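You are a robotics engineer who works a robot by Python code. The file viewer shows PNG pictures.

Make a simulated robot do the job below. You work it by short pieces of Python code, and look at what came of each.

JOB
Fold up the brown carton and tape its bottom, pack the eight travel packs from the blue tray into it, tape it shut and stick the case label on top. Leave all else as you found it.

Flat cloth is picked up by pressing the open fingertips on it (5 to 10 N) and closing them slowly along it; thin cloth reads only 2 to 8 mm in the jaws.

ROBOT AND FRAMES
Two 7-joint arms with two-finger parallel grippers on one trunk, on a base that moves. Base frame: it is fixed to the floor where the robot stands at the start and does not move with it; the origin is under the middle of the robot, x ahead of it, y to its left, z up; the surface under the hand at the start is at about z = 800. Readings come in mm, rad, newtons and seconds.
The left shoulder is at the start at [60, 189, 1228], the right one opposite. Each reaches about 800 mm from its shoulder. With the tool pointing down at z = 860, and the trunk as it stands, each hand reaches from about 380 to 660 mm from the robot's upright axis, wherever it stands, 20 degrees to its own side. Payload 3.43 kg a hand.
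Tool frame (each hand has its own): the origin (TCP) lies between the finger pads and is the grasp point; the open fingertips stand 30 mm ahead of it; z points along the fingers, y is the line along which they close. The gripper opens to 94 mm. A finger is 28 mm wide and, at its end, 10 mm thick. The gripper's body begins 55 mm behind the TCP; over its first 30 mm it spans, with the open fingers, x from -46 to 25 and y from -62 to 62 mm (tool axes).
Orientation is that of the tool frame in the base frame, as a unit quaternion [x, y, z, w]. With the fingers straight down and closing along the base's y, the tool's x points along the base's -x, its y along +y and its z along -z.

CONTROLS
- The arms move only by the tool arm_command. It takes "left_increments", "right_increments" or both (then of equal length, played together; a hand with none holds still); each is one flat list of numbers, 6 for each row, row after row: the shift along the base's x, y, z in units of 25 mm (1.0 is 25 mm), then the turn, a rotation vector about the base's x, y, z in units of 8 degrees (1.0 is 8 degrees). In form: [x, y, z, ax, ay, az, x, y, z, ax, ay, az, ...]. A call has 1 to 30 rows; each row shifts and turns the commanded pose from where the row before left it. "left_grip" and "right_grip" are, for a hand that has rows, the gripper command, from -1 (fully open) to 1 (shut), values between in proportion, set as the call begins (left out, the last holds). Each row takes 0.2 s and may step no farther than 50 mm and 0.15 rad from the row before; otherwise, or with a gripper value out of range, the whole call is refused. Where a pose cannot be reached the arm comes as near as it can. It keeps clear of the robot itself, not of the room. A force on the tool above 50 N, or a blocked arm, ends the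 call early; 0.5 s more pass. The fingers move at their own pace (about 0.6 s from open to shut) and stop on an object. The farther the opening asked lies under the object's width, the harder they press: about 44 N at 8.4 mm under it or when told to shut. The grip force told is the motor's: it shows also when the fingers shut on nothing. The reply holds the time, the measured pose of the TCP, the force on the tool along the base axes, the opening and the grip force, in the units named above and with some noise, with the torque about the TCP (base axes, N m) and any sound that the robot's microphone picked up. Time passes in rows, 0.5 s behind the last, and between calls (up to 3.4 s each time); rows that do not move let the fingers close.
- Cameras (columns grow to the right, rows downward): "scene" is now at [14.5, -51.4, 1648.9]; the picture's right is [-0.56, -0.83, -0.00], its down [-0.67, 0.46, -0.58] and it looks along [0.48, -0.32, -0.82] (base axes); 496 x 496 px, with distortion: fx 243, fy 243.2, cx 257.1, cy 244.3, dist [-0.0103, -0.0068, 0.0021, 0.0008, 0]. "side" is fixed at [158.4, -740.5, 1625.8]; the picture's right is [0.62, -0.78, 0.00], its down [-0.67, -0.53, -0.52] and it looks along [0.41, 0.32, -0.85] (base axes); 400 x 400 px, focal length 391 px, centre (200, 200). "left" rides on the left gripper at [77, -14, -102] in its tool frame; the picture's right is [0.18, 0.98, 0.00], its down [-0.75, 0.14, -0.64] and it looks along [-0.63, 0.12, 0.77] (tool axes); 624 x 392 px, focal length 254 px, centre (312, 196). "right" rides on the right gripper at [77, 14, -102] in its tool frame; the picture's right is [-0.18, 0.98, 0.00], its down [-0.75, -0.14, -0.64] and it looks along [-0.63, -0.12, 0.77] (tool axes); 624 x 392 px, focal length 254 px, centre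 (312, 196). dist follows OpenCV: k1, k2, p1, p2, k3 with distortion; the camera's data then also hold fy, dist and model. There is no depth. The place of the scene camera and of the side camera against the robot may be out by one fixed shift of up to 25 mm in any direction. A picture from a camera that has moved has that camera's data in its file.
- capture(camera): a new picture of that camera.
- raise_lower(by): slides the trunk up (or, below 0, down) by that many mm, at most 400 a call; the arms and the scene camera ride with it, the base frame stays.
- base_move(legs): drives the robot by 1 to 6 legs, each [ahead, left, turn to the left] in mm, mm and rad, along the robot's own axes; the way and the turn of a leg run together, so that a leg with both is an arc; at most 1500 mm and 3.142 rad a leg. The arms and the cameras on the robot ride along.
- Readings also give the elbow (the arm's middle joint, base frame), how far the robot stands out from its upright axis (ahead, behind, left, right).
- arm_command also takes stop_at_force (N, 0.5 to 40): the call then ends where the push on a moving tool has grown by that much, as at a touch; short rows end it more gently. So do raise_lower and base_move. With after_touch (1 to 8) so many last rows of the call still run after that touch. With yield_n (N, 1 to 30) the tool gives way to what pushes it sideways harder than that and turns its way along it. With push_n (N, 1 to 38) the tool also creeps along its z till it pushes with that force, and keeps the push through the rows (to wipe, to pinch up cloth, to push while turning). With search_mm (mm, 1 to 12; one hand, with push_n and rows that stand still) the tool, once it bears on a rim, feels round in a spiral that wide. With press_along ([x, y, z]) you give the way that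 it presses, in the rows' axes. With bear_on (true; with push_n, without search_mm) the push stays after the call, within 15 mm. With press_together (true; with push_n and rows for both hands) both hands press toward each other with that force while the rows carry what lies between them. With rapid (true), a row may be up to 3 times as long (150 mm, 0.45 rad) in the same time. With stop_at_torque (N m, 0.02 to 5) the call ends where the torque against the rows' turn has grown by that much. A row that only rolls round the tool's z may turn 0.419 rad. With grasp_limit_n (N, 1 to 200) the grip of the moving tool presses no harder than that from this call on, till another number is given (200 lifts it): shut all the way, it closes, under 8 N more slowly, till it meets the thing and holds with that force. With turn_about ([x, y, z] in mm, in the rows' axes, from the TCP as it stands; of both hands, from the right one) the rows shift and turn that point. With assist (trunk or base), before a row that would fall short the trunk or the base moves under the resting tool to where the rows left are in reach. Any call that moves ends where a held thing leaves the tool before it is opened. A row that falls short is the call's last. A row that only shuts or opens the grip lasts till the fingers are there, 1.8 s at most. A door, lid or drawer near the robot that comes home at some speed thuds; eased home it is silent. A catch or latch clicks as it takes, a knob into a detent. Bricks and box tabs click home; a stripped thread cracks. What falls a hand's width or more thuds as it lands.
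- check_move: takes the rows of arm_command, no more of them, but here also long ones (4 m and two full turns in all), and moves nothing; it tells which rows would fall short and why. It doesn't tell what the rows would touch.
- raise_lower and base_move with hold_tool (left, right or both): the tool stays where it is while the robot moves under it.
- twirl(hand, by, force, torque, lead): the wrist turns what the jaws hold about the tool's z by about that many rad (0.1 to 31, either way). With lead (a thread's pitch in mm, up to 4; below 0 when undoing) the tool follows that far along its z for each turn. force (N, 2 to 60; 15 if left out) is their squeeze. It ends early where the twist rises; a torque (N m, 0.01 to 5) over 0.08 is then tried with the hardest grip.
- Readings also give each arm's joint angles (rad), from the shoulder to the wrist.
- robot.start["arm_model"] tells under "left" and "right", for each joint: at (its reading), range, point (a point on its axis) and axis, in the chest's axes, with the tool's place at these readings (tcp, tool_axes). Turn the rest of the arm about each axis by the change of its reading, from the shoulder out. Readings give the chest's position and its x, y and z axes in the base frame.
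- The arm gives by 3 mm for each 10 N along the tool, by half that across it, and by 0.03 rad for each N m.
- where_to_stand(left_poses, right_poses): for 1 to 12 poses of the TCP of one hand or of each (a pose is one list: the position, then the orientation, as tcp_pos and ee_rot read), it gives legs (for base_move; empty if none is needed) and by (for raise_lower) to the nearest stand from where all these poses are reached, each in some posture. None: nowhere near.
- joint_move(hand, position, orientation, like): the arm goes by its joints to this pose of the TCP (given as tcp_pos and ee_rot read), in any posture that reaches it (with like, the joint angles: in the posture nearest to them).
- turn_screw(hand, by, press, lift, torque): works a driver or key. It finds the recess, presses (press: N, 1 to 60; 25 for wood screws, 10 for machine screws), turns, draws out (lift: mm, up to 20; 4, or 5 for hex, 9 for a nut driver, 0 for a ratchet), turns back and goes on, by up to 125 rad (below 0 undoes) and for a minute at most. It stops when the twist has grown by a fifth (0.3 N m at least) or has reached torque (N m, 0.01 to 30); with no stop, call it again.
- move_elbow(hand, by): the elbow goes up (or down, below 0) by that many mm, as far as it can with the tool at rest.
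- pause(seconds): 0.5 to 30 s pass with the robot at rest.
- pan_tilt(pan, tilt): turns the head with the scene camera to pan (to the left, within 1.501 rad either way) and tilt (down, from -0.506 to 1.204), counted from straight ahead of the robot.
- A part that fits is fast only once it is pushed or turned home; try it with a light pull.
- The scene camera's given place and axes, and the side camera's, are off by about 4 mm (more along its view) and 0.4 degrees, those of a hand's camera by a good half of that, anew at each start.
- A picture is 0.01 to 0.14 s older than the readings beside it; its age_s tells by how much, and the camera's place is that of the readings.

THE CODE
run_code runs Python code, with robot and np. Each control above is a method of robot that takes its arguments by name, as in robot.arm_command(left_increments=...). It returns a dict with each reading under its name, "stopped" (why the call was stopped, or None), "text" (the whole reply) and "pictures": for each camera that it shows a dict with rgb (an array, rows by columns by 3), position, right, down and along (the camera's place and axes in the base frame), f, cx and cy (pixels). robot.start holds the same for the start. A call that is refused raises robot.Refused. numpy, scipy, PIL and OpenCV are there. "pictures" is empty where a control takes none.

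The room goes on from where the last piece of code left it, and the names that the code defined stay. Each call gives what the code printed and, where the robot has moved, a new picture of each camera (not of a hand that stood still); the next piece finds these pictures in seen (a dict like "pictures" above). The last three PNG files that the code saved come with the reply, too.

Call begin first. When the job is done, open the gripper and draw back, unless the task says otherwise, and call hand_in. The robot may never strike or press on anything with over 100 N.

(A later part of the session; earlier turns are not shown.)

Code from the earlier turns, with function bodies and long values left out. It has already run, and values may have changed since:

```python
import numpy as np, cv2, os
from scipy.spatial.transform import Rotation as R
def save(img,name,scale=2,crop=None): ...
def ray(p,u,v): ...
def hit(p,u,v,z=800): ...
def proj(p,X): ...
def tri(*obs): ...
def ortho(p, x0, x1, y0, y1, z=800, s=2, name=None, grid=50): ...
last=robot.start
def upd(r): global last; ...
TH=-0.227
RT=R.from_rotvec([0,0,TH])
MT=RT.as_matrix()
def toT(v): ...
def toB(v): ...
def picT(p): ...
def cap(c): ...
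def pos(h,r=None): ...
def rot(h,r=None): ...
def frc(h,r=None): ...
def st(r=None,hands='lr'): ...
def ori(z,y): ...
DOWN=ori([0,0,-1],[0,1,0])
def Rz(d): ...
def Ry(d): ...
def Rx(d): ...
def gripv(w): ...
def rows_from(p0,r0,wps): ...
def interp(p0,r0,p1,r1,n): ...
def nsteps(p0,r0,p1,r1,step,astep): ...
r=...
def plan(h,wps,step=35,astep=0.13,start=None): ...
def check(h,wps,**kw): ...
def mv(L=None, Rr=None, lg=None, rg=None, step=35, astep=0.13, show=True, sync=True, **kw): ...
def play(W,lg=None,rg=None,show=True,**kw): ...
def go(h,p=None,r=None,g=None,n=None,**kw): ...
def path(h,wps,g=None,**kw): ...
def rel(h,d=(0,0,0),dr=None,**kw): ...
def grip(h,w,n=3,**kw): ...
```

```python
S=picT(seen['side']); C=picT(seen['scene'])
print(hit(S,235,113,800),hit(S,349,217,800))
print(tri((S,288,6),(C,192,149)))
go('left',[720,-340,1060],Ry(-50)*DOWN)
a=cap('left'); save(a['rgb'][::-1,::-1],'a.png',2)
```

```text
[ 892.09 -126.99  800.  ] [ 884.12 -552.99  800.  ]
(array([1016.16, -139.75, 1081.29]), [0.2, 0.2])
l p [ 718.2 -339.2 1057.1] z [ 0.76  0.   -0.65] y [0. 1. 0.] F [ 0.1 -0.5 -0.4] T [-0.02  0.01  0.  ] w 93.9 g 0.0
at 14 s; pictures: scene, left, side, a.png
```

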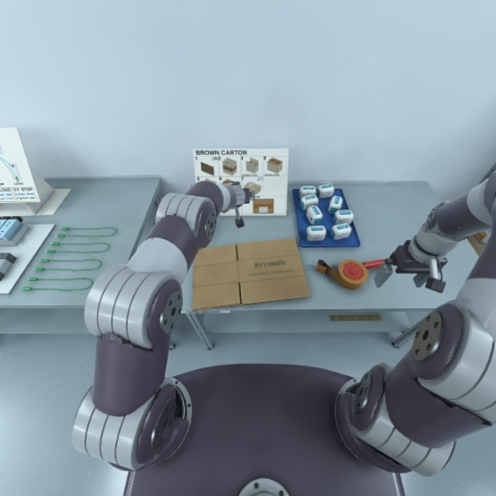

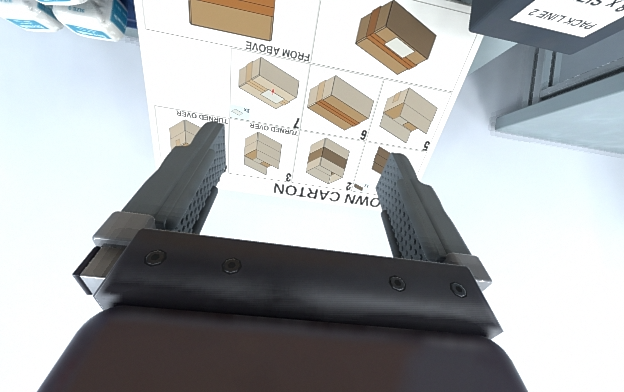

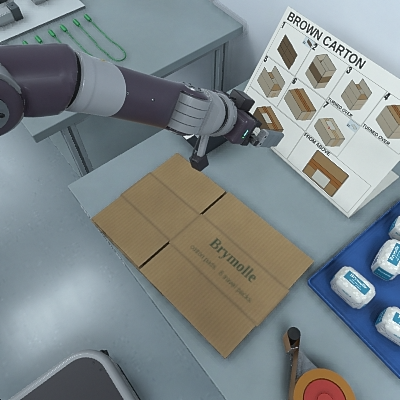

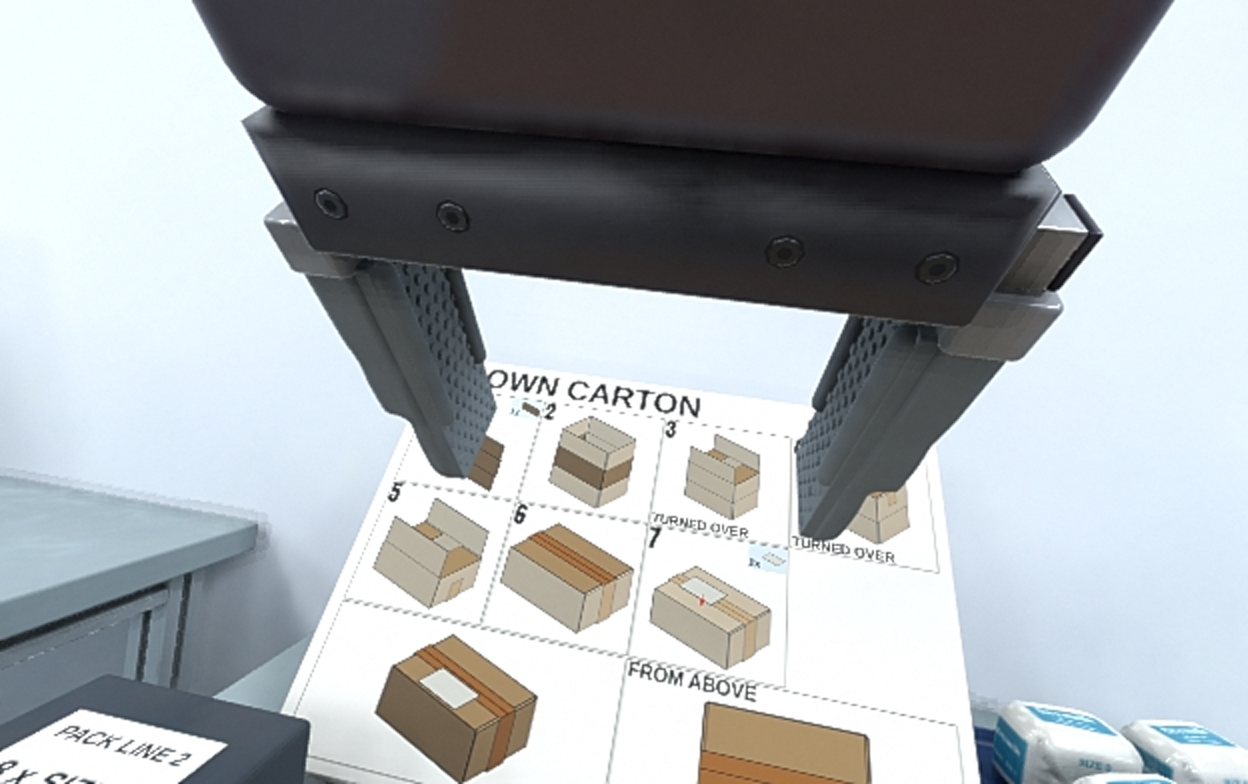

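```python
def rectify(p,O,U,V,w,h,s=2):
    us=np.arange(0,w,1/s);vs=np.arange(0,h,1/s)
    A,B=np.meshgrid(us,vs)
    X=O+A.reshape(-1,1)*U+B.reshape(-1,1)*V
    uv=proj(p,X).reshape(*A.shape,2).astype(np.float32)
    return cv2.remap(p['rgb'],uv[...,0],uv[...,1],cv2.INTER_CUBIC)
O=np.array([1016,-130,1081.]);U=np.array([-8,-426,0.]);U/=np.linalg.norm(U);V=np.array([892-1016,0,800-1081.]);V/=np.linalg.norm(V)
print(check('left',[([800,-340,1110],Ry(-55)*DOWN)]))
go('left',[800,-340,1110],Ry(-55)*DOWN)
a=cap('left'); save(rectify(a,O,U,V,430,310,3),'a.png',1)
go('left',[790,-370,990],Ry(-45)*DOWN)
a=cap('left'); save(rectify(a,O,U,V,430,310,3),'b.png',1)
go('right',[380,-770,1090],Ry(25)*DOWN)
```

```text
every row is in reach
l p [ 802.8 -336.6 1110.4] z [ 0.82  0.   -0.57] y [-0.  1.  0.] F [1.2 0.1 0.1] T [0.03 0.01 0.  ] w 93.9 g 0.1
l p [ 791.5 -360.6 1027.8] z [ 0.74 -0.   -0.67] y [-0.  1. -0.] F [0.6 0.8 0.2] T [-0.01 -0.01 -0.03] w 93.9 g 0.1
  >> left hand out of reach, approached as far as the arm can: row 3 (row 3: the arm is stretched; short by 8.0 mm and 0.017 rad)
r p [ 370.2 -771.5 1091.6] z [-0.28  0.01 -0.96] y [0.   1.   0.01] F [0.9 0.2 0.2] T [ 0.   -0.05 -0.01] w 94.0 g 0.1
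  >> right hand out of reach, approached as far as the arm can: row 4 (row 4: joint 6 at its end (1 is at the shoulder); short by 7.0 mm and 0.105 rad)
at 19 s; pictures: scene, right, left, side, a.png, b.png
```

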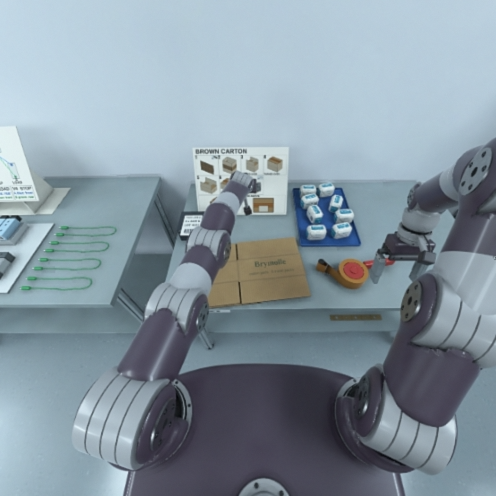

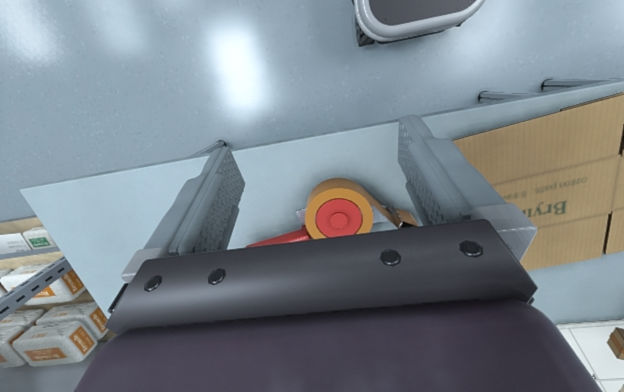

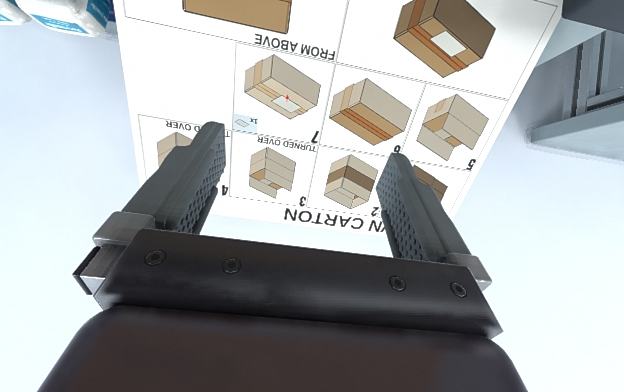

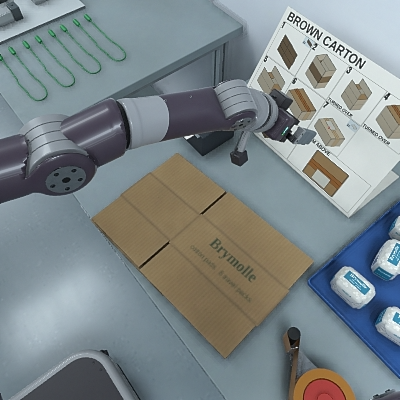

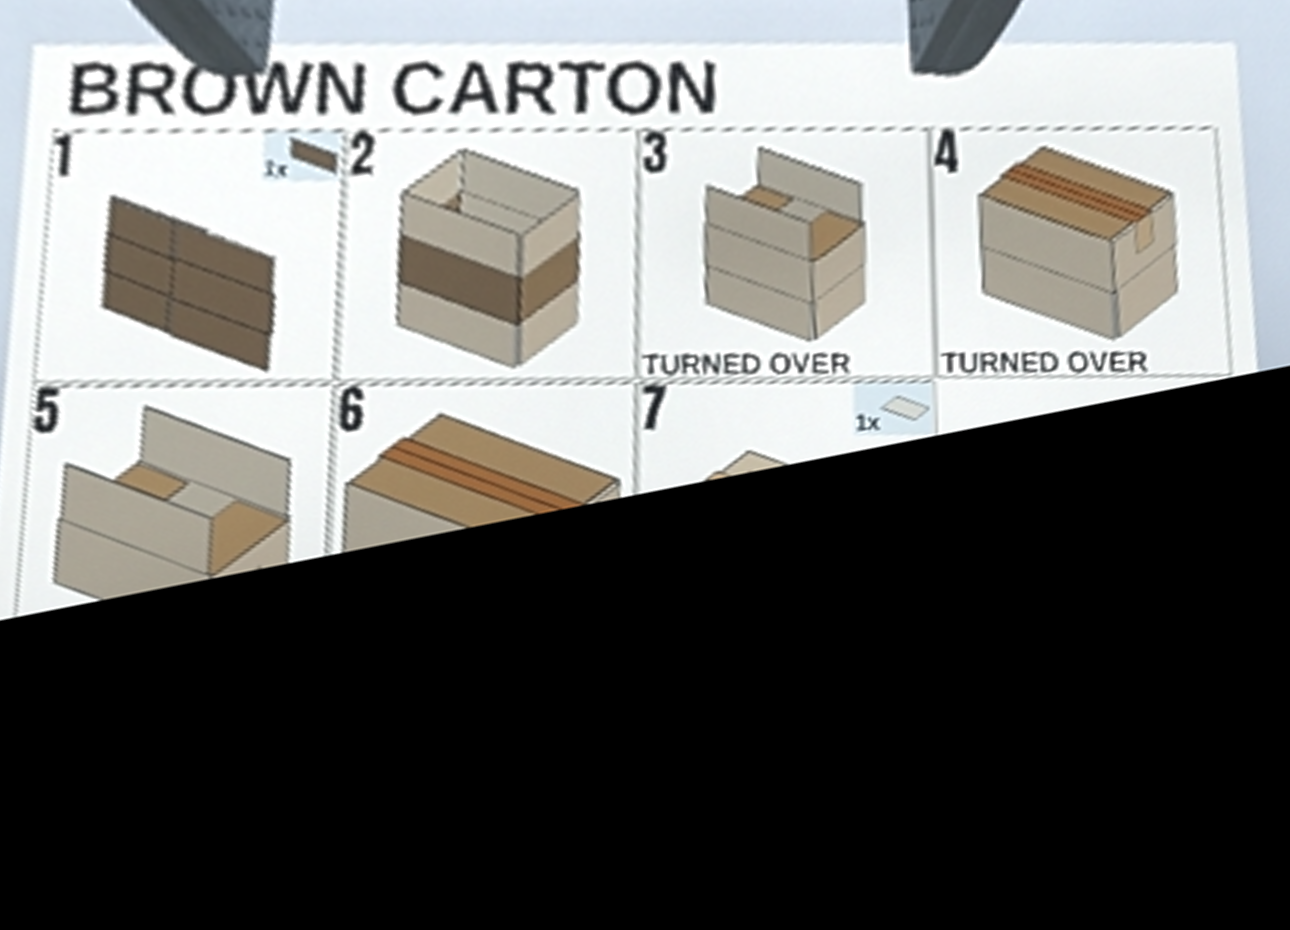

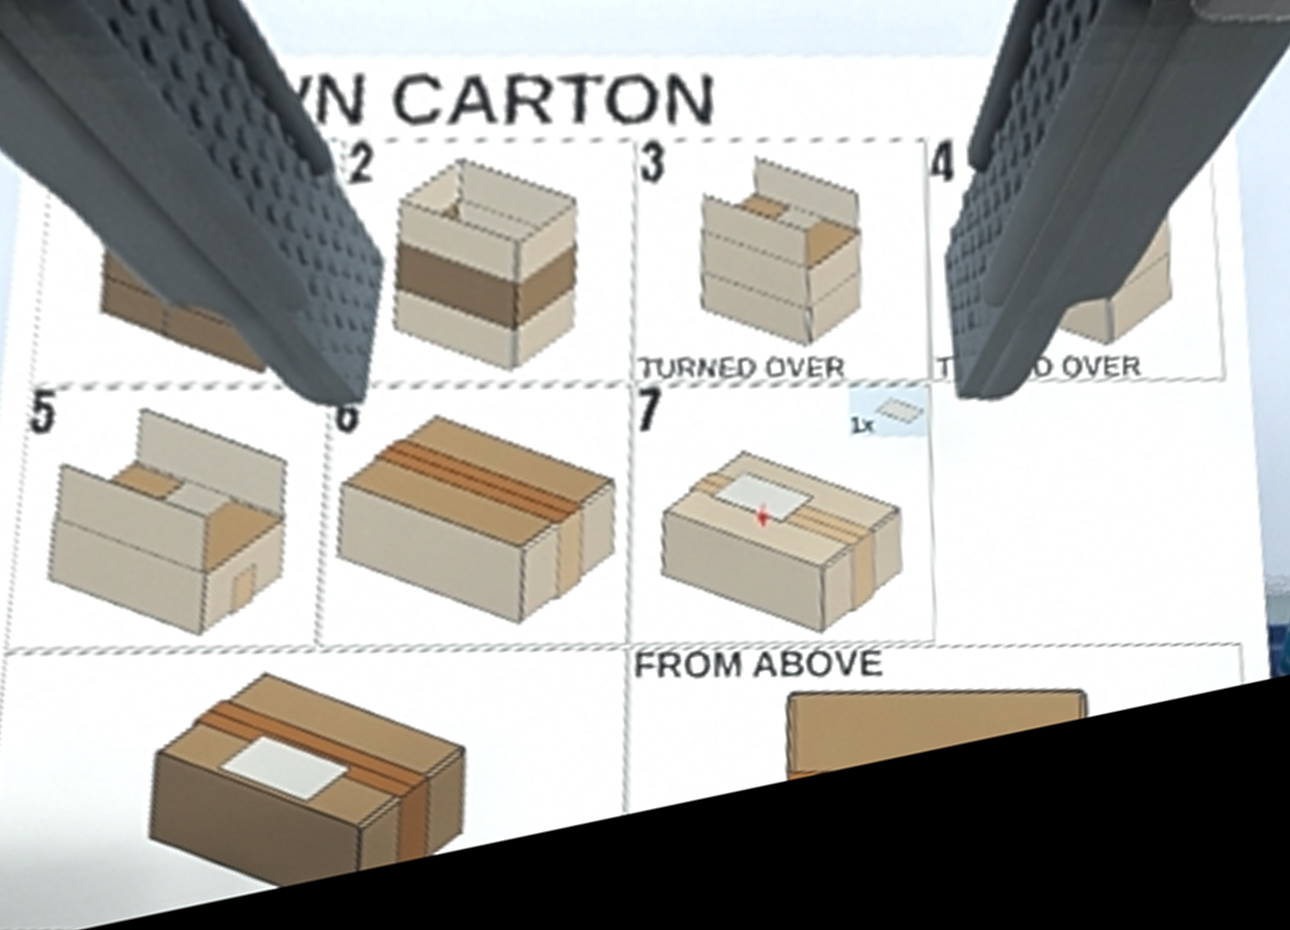

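```python
a=picT(seen['right'])
print([hit(a,385,40,z) for z in (0,150,300)], hit(a,360,42,0), hit(a,480,98,0))
mv(L=[([640,-200,1050],Ry(-15)*DOWN)],Rr=[([520,-780,1000],DOWN)])
a=cap('right'); save(a['rgb'][::-1,::-1],'a.png',2); g1=a
mv(L=[([760,-110,1010],Ry(-25)*DOWN)],Rr=[([560,-760,930],DOWN)])
a=cap('right'); save(a['rgb'][::-1,::-1],'b.png',2); g2=a
a=cap('left'); save(a['rgb'][::-1,::-1],'c.png',2); l1=a
```

```text
[array([ 203.28, -493.44,    0.  ]), array([ 218.38, -526.15,  150.  ]), array([ 233.48, -558.87,  300.  ])] [ 191.51 -593.16    0.  ] [ 496.05 -108.73    0.  ]
l p [ 636.  -200.  1050.7] z [ 0.27 -0.   -0.96] y [-0.  1. -0.] F [0.8 0.3 0. ] T [-0.02 -0.   -0.01] w 93.9 g 0.1
r p [ 518.5 -781.9  999. ] z [-0.   -0.01 -1.  ] y [-0.    1.   -0.01] F [-0.6 -0.2  0.1] T [-0.01  0.01  0.01] w 94.0 g 0.0
l p [ 721.7 -137.8 1023.4] z [ 0.38 -0.   -0.93] y [0.01 1.   0.  ] F [ 0.4 -0.1  0.3] T [-0.01  0.01  0.02] w 93.9 g 0.0
r p [ 552.3 -763.2  945.6] z [ 0.  0. -1.] y [-0.  1.  0.] F [-0.3 -0.2 -1. ] T [-0.    0.01 -0.06] w 94.0 g 0.1
  >> left hand out of reach, approached as far as the arm can: row 4 (row 4: joint 6 at its end (1 is at the shoulder); short by 18.0 mm and 0.017 rad)
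at 23 s; pictures: scene, right, left, side, a.png, b.png, c.png
```

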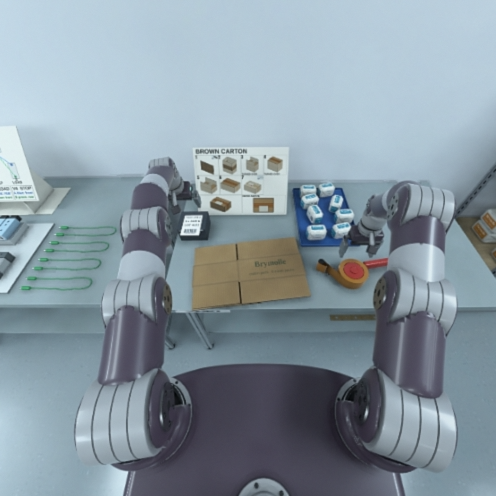

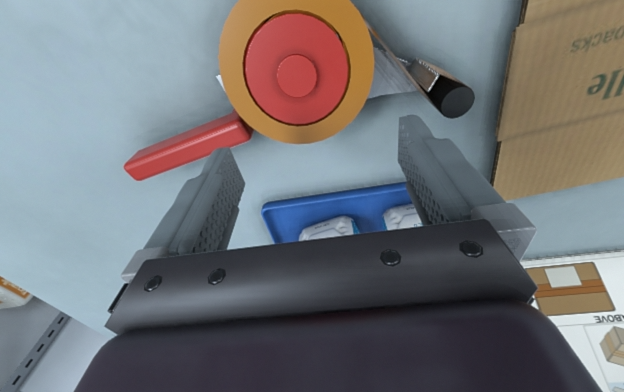

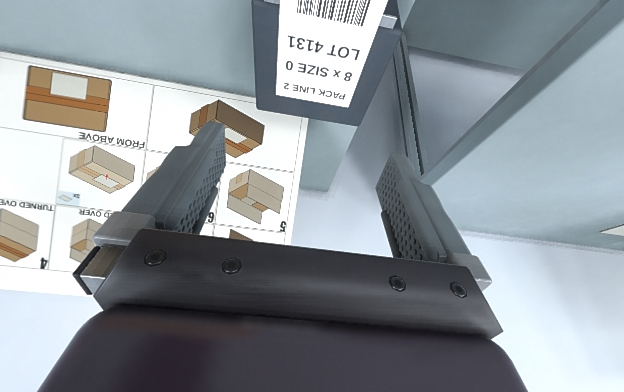

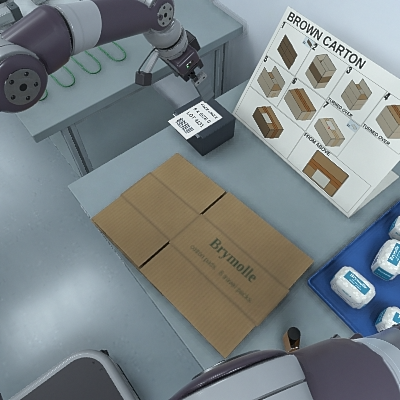

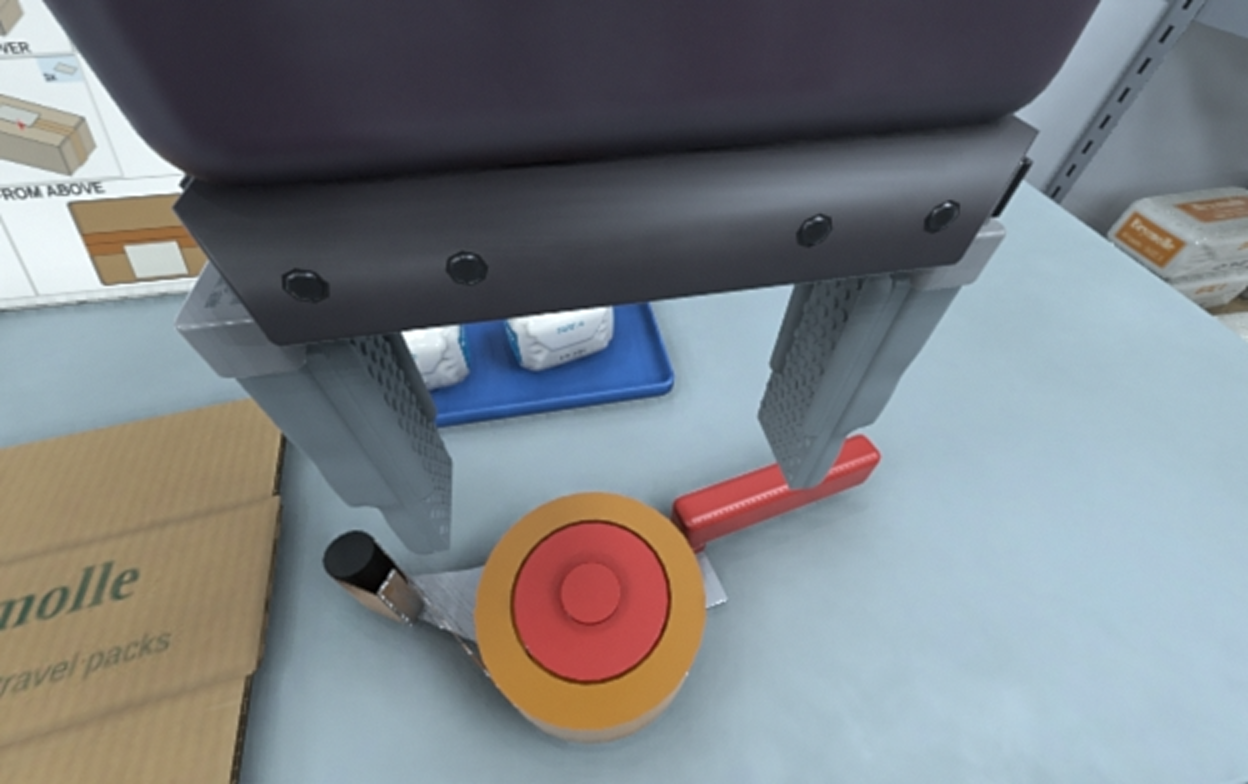

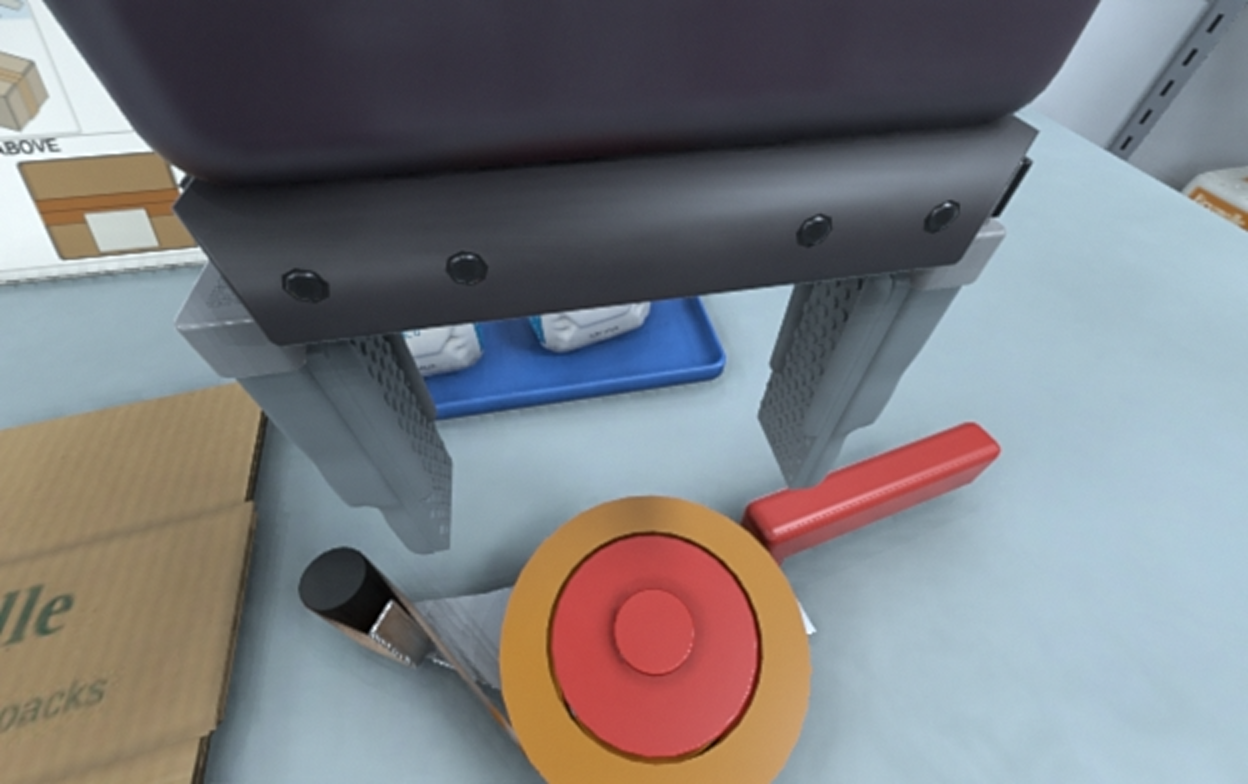

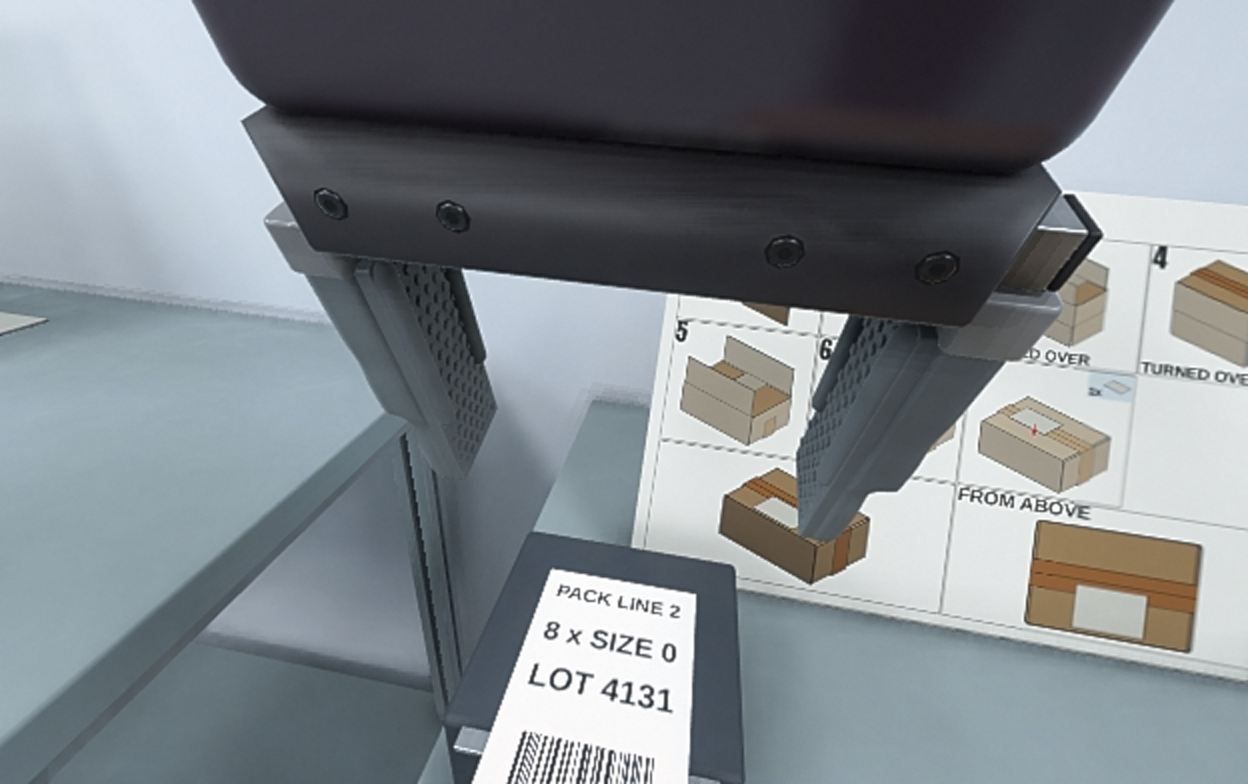

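```python
print(check('left',[([520,-250,1000],Ry(-50)*DOWN),([460,-280,860],Ry(-50)*DOWN)]))
print(check('right',[([550,-700,1050],Ry(-30)*DOWN),([500,-520,1000],Ry(-50)*DOWN),([480,-500,860],Ry(-50)*DOWN)]))
```

```text
left hand would fall short: row 1, 2 (row 1: joint 3 at its end (1 is at the shoulder); short by 57.0 mm and 0.122 rad; another posture of the arm reaches the last pose; with assist the robot looks for a place from which the rows are in reach)
every row is in reach
at 23 s; pictures: scene, side
```

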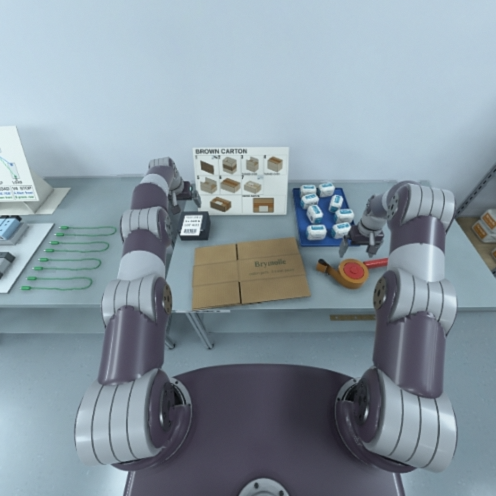

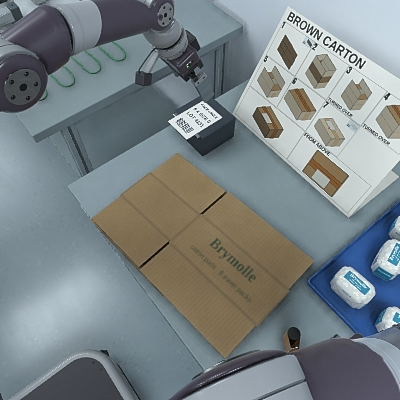

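```python
AM=robot.start['arm_model']
def chest(r=None):
    r=r or last
    return toT(r['chest position']), MT.T@np.array(r['chest axes']).T
def fk(h,q,ch=None,pts=False):
    m=AM[h]; Rm=np.eye(3); t=np.zeros(3); Ps=[];As=[]
    for i in range(7):
        p=np.array(m['point'][i]);a=np.array(m['axis'][i]);a=a/np.linalg.norm(a)
        Ps.append(Rm@p+t);As.append(Rm@a)
        Ri=R.from_rotvec(a*(q[i]-m['at'][i])).as_matrix()
        t=Rm@(p-Ri@p)+t; Rm=Rm@Ri
    cp,cM=ch if ch is not None else chest()
    p=cp+cM@(Rm@np.array(m['tcp'])+t); M=cM@Rm@np.array(m['tool_axes']).T
    if pts: return p,R.from_matrix(M),[cp+cM@x for x in Ps],[cM@x for x in As]
    return p,R.from_matrix(M)
def ik(h,p,r,q0=None,ch=None,it=80):
    rg=np.array(AM[h]['range']); q=np.array(q0 if q0 is not None else last[h+'_joint angles'],float)
    for k in range(it):
        P_,R_,Ps,As=fk(h,q,ch,True)
        e=np.r_[(np.array(p)-P_)/300,(r*R_.inv()).as_rotvec()]
        if np.linalg.norm(e)<1e-3: break
        J=np.array([np.r_[np.cross(a,P_-x)/300,a] for x,a in zip(Ps,As)]).T
        free=np.ones(7,bool)
        for _ in range(3):
            Jf=J*free; dq=Jf.T@np.linalg.solve(Jf@Jf.T+1e-3*np.eye(6),e)
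            bad=((q<=rg[:,0]+0.021)&(dq<0))|((q>=rg[:,1]-0.021)&(dq>0))
            if not (bad&free).any(): break
            free&=~bad
        dq*=min(1,0.3/np.abs(dq).max()) if np.abs(dq).max()>0 else 1
        q=np.clip(q+dq,rg[:,0]+0.02,rg[:,1]-0.02)
    return q,np.linalg.norm(e[:3])*300,np.linalg.norm(e[3:])
for h in ('left','right'):
    print(last[h+'_joint angles'],fk(h,last[h+'_joint angles'])[0],pos(h))
print(chest())
go('left',[600,-130,1080],DOWN)
path('right',[([550,-700,1050],Ry(-30)*DOWN),([500,-520,1000],Ry(-50)*DOWN),([480,-500,865],Ry(-50)*DOWN)])
a=cap('right'); save(a['rgb'][::-1,::-1],'a.png',2); e1=a
go('right',[460,-330,865])
a=cap('right'); save(a['rgb'][::-1,::-1],'b.png',2); e2=a
print(last['left_joint angles'],last['right_joint angles'])
```

```text
[0.166, 1.461, -0.176, 0.543, 0.077, 0.932, -0.201] [ 720.22 -135.05 1024.38] [ 721.73 -137.81 1023.4 ]
[0.298, 1.227, -0.183, 1.34, 0.005, 0.752, -0.307] [ 551.17 -760.64  946.91] [ 552.33 -763.17  945.6 ]
(array([   1.  , -419.33, 1221.2 ]), array([[ 1.,  0.,  0.],
       [-0.,  1., -0.],
       [-0.,  0.,  1.]]))
l p [ 686.5 -133.9 1038.5] z [ 0.27  0.   -0.96] y [-0.  1.  0.] F [-0.4 -0.6  0.5] T [ 0.01 -0.03 -0.02] w 93.9 g 0.0
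  >> left hand out of reach, approached as far as the arm can: row 2 (row 2: joint 6 at its end (1 is at the shoulder); short by 28.0 mm and 0.087 rad)
r p [ 481.5 -502.2  865.4] z [ 0.76 -0.   -0.65] y [ 0.  1. -0.] F [ 0.3 -0.2  0. ] T [-0.01  0.02 -0.03] w 94.0 g 0.1
r p [ 458.3 -326.9  861.2] z [ 0.76 -0.01 -0.65] y [ 0.01  1.   -0.  ] F [-1.6  0.4  0. ] T [-0.01  0.04  0.02] w 94.0 g 0.0
[0.171, 1.244, -0.051, 0.738, 0.052, 0.937, -0.188] [-0.864, 0.848, 1.066, 0.92, 1.124, -0.702, -0.368]
at 31 s; pictures: scene, right, left, side, a.png, b.png
```

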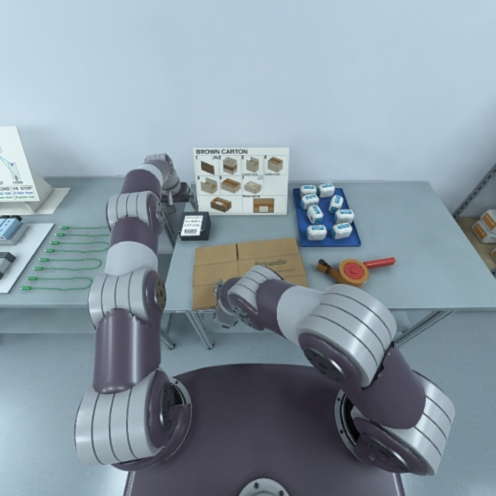

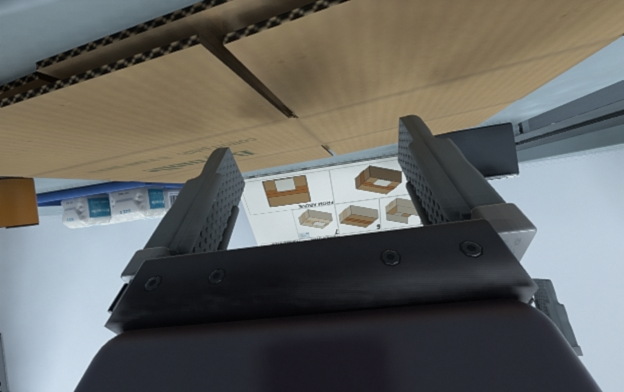

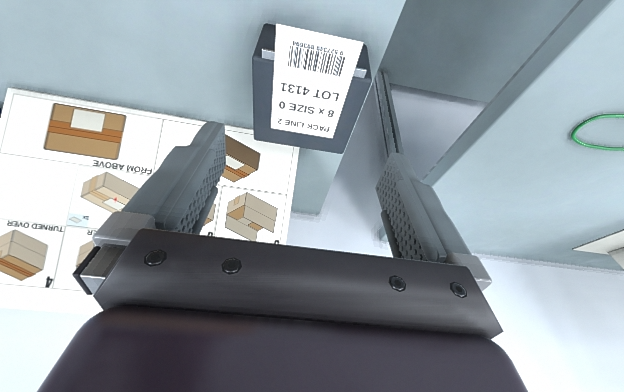

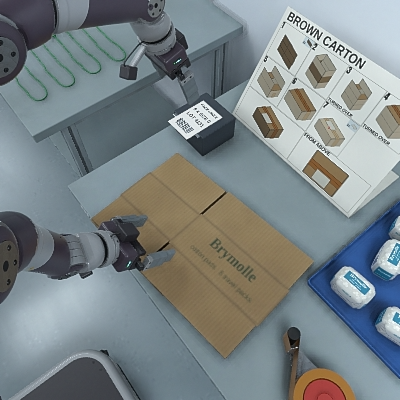

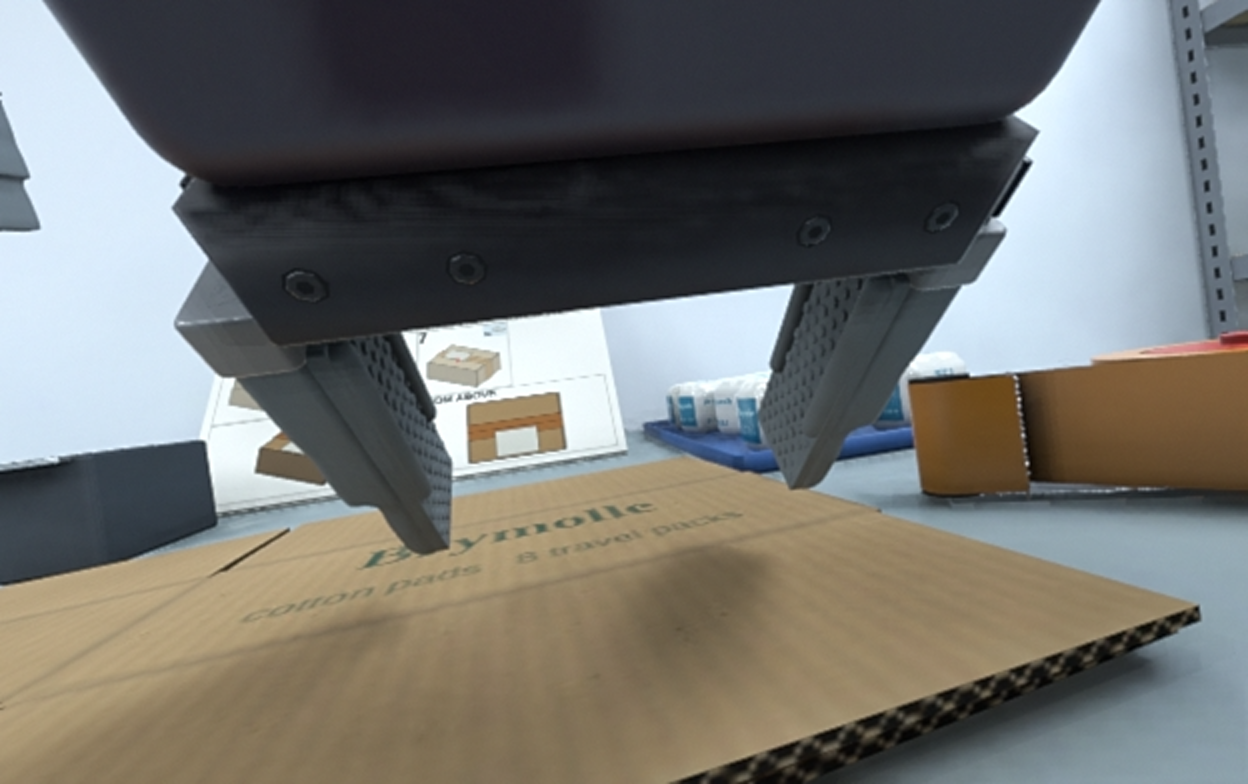

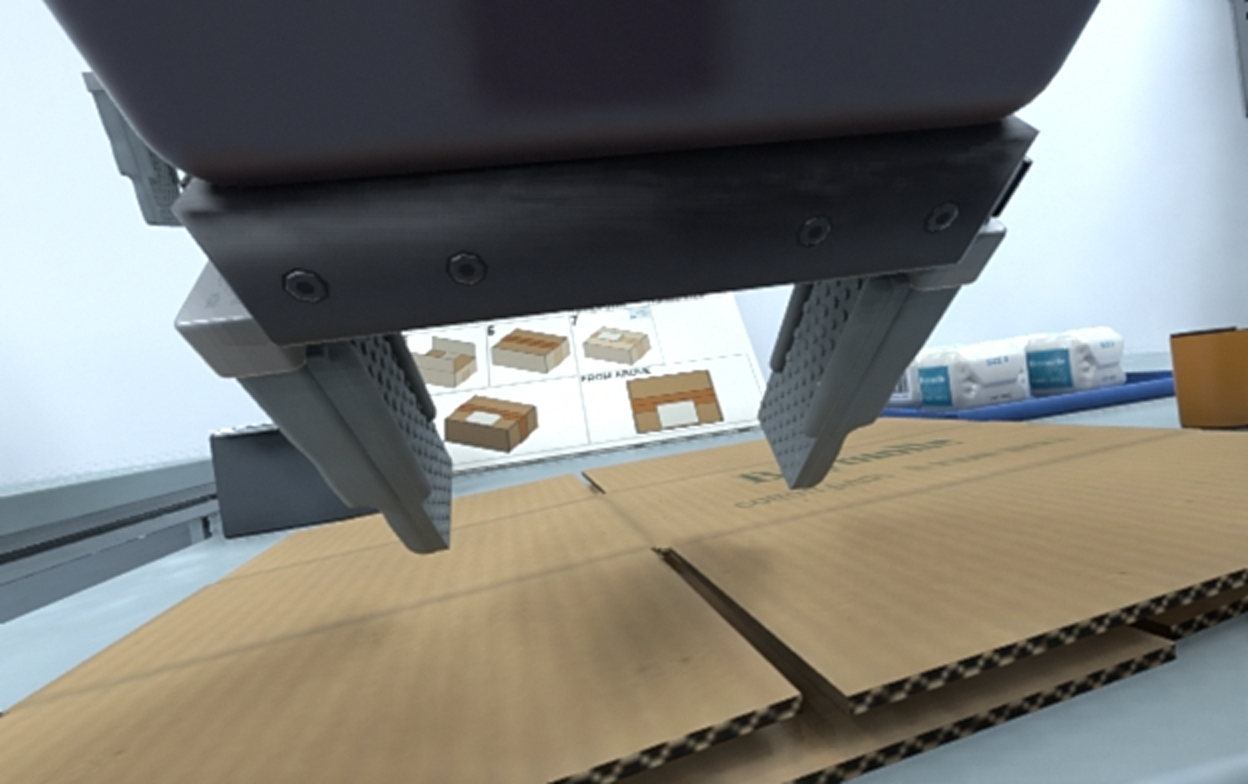

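```python
def unf(u,v,s=2): return (623.5-(u+0.5)/s+0.0,391.5-(v+0.5)/s+0.0)   # pixel of flipped, enlarged hand picture -> raw pixel
go('right',[425,-375,850],Ry(-45)*DOWN)
a=cap('right'); save(a['rgb'][::-1,::-1],'a.png',2); e3=a
path('right',[([440,-450,900],Ry(-45)*DOWN),([470,-690,900],Ry(-35)*DOWN)])
a=cap('right'); save(a['rgb'][::-1,::-1],'b.png',2); g3=a
```

```text
r p [ 423.8 -375.7  853.3] z [ 0.71  0.   -0.71] y [-0.  1.  0.] F [-0.4  0.4 -0.6] T [ 0.01 -0.01 -0.02] w 94.0 g 0.1
r p [ 472.8 -687.8  900.7] z [ 0.58  0.   -0.82] y [-0.01  1.   -0.  ] F [-0.1 -0.2  1.2] T [ 0.02  0.03 -0.01] w 94.0 g 0.1
at 35 s; pictures: scene, right, side, a.png, b.png
```

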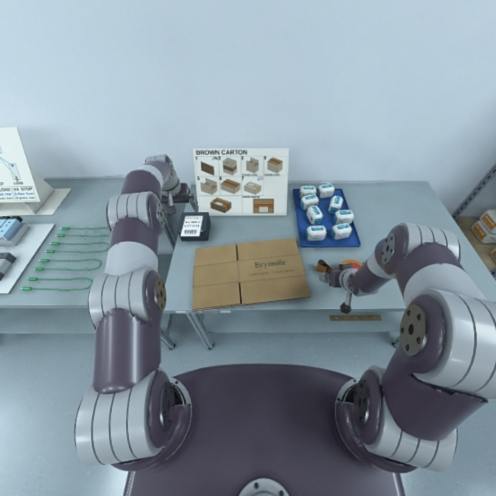

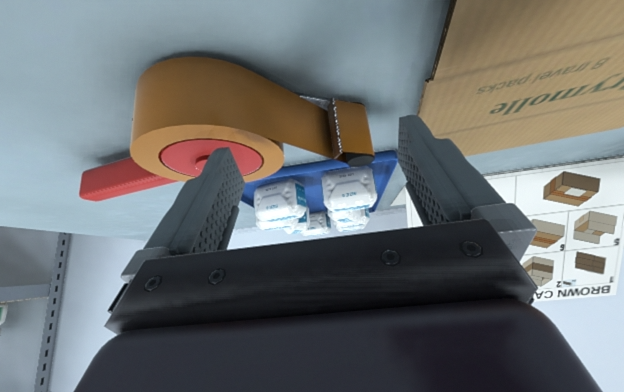

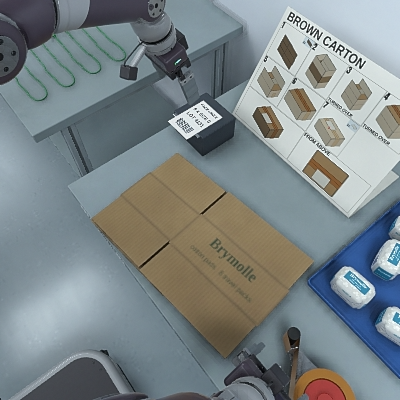

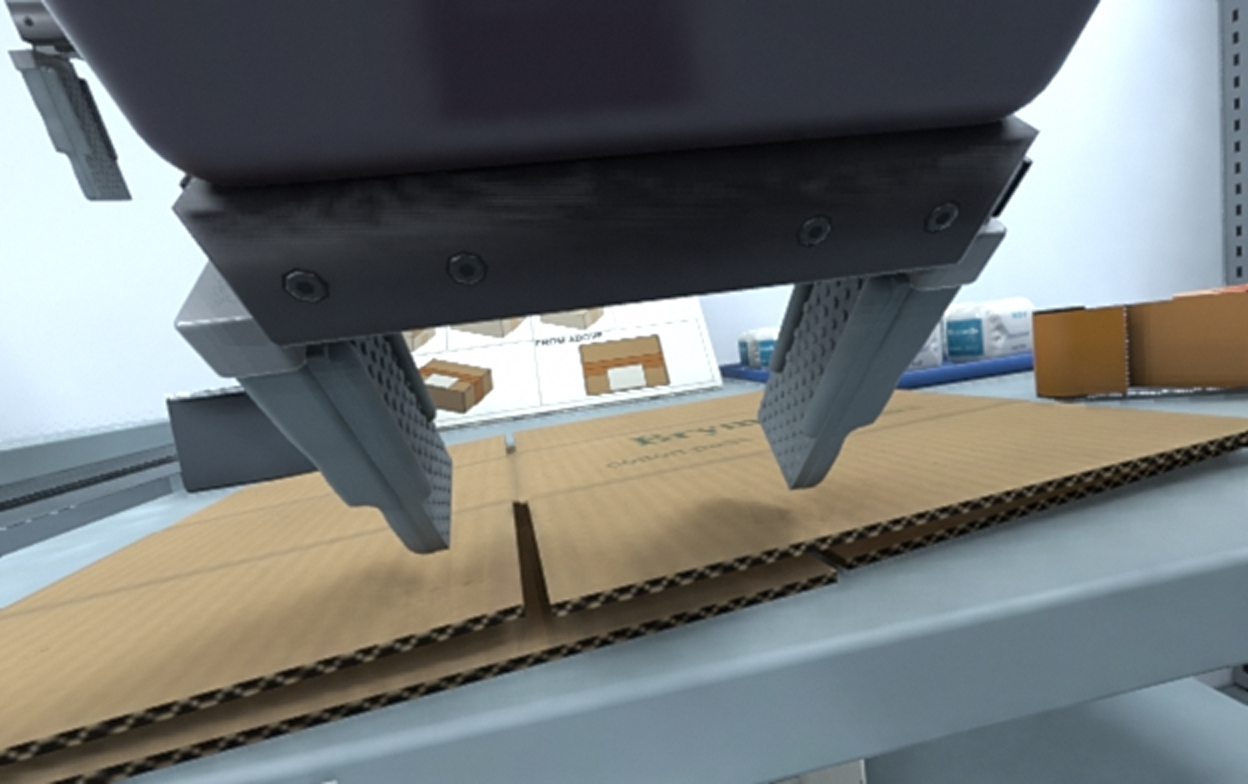

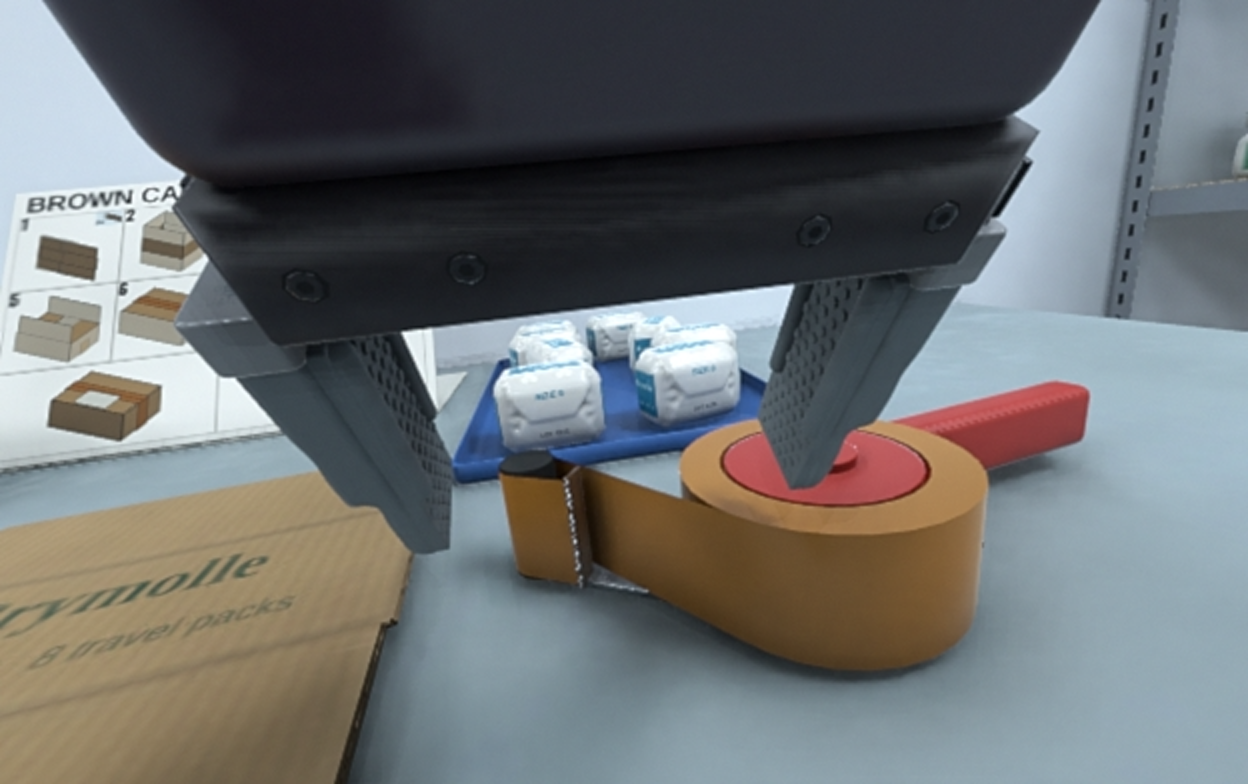

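```python
def unf(u,v,s=2): return (624-u/s,392-v/s)
def T2(*obs): return tri(*[(p,)+unf(u,v) for p,u,v in obs])
print('short top flap corner top',T2((e2,800,695),(e3,523,604)))
print('short top flap corner bot',T2((e2,800,712),(e3,523,616)))
print('long top flap corner top',T2((e2,848,697),(e3,552,604)))
print('bottom long corner top',T2((e2,1175,643),(e3,836,571)))
print('bottom long corner bot',T2((e2,1175,659),(e3,836,582)))
print('slot end',T2((e2,662,550),(e3,520,503)))
print('roller top',T2((g1,351,557),(g2,333,580),(g3,527,463)))
print('hub top',T2((g1,591,592),(g2,654,631)))
print('handle end',T2((g1,879,456),(g2,999,449),(g3,1089,389)))
print('blade top',T2((g1,378,592),(g2,370,633),(g3,564,476)))
print('blade bot',T2((g1,413,624),(g2,417,668),(g3,581,587)))
ortho(g1,450,650,-950,-620,855,3.5,'a.png',25);
```

```text
short top flap corner top (array([ 410.35, -344.7 ,  814.63]), [0.1, 0.1])
short top flap corner bot (array([ 410.32, -344.3 ,  811.88]), [0.1, 0.1])
long top flap corner top (array([ 407.38, -351.34,  814.74]), [0.2, 0.2])
bottom long corner top (array([ 416.32, -423.47,  804.52]), [0.2, 0.2])
bottom long corner bot (array([ 416.54, -423.3 ,  801.37]), [0.3, 0.3])
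slot end (array([ 492.02, -338.15,  814.57]), [0.0, 0.0])
roller top (array([ 562.81, -653.21,  855.14]), [0.9, 0.9, 0.1])
hub top (array([ 521.64, -766.98,  862.55]), [0.4, 0.4])
handle end (array([ 575.09, -947.18,  844.02]), [0.6, 0.4, 0.4])
blade top (array([ 541.64, -668.98,  855.65]), [0.6, 0.6, 0.1])
blade bot (array([ 541.34, -669.26,  804.03]), [0.6, 0.7, 0.1])
at 35 s; pictures: a.png
```

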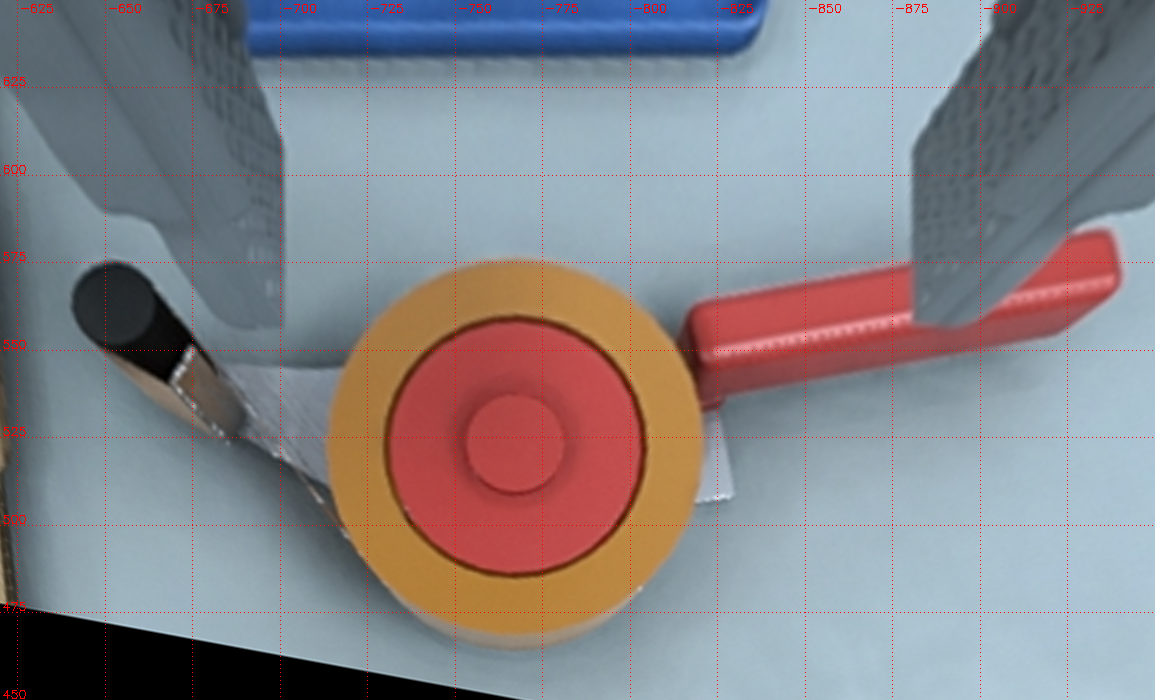

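```python
def reach(h,p,r,ch=None,tries=4,q0=None):
    best=None
    s=1 if h=='left' else -1
    seeds=[q0] if q0 is not None else []
    seeds+=[[0,0.6,0.3,1.5,0,0.6,0],[0,0.9,1.0,1.0,0,-0.7,0],[0.5*s,0.9,0.8,1.2,1.2,-0.9,0],[-0.5*s,0.9,0.8,1.2,-1.2,-0.9,0],[0,1.2,0.3,1.2,2.5,-1.2,2.5],[0,1.2,0.3,1.2,-2.5,-1.2,-2.5]][:tries]
    for q in seeds:
        q,e,a=ik(h,p,r,q,ch,50)
        if best is None or e+a*300<best[1]+best[2]*300: best=(q,e,a)
        if e<1 and a<0.005: break
    return best
ch0=(np.array([0,-419,1228.]),np.eye(3))
for pitch in (0,20,45,90):
    print('pitch',pitch)
    for z in (830,900,1000,1100,1200):
        row=''
        for x in range(300,901,50):
            q,e,a=reach('left',[x,-230,z],Ry(-pitch)*DOWN,ch0,2)
            row+=' %4s'%(x if e<1 and a<0.005 else '.')
        print(z,row)
```

```text
pitch 0
830   300  350  400  450  500  550  600    .    .    .    .    .    .
900   300  350  400  450  500  550  600    .    .    .    .    .    .
1000   300  350  400  450  500  550  600    .    .    .    .    .    .
1100   300  350  400  450  500    .    .    .    .    .    .    .    .
1200   300  350    .    .    .    .    .    .    .    .    .    .    .
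pitch 20
830   300  350  400  450  500  550  600  650    .    .    .    .    .
900   300  350  400  450  500  550  600  650  700    .    .    .    .
1000   300  350  400  450  500  550  600  650  700    .    .    .    .
1100   300  350  400  450  500  550  600  650  700    .    .    .    .
1200     .  350  400  450  500  550  600    .    .    .    .    .    .
pitch 45
830   300  350  400  450  500  550  600  650  700    .    .    .    .
900   300  350  400  450  500  550  600  650  700  750    .    .    .
1000   300  350  400  450  500  550  600  650  700  750    .    .    .
1100     .  350  400  450  500  550  600  650  700  750    .    .    .
1200     .    .  400  450  500  550  600  650  700  750    .    .    .
pitch 90
830     .  350  400  450  500  550  600  650  700    .    .    .    .
900     .    .  400  450  500  550  600  650  700  750    .    .    .
1000     .    .  400  450  500  550  600  650  700  750  800    .    .
1100     .  350  400  450  500  550  600  650  700  750  800    .    .
1200     .  350  400  450  500  550  600  650  700  750  800  850    .
at 35 s; pictures: none, as the robot has not moved
```

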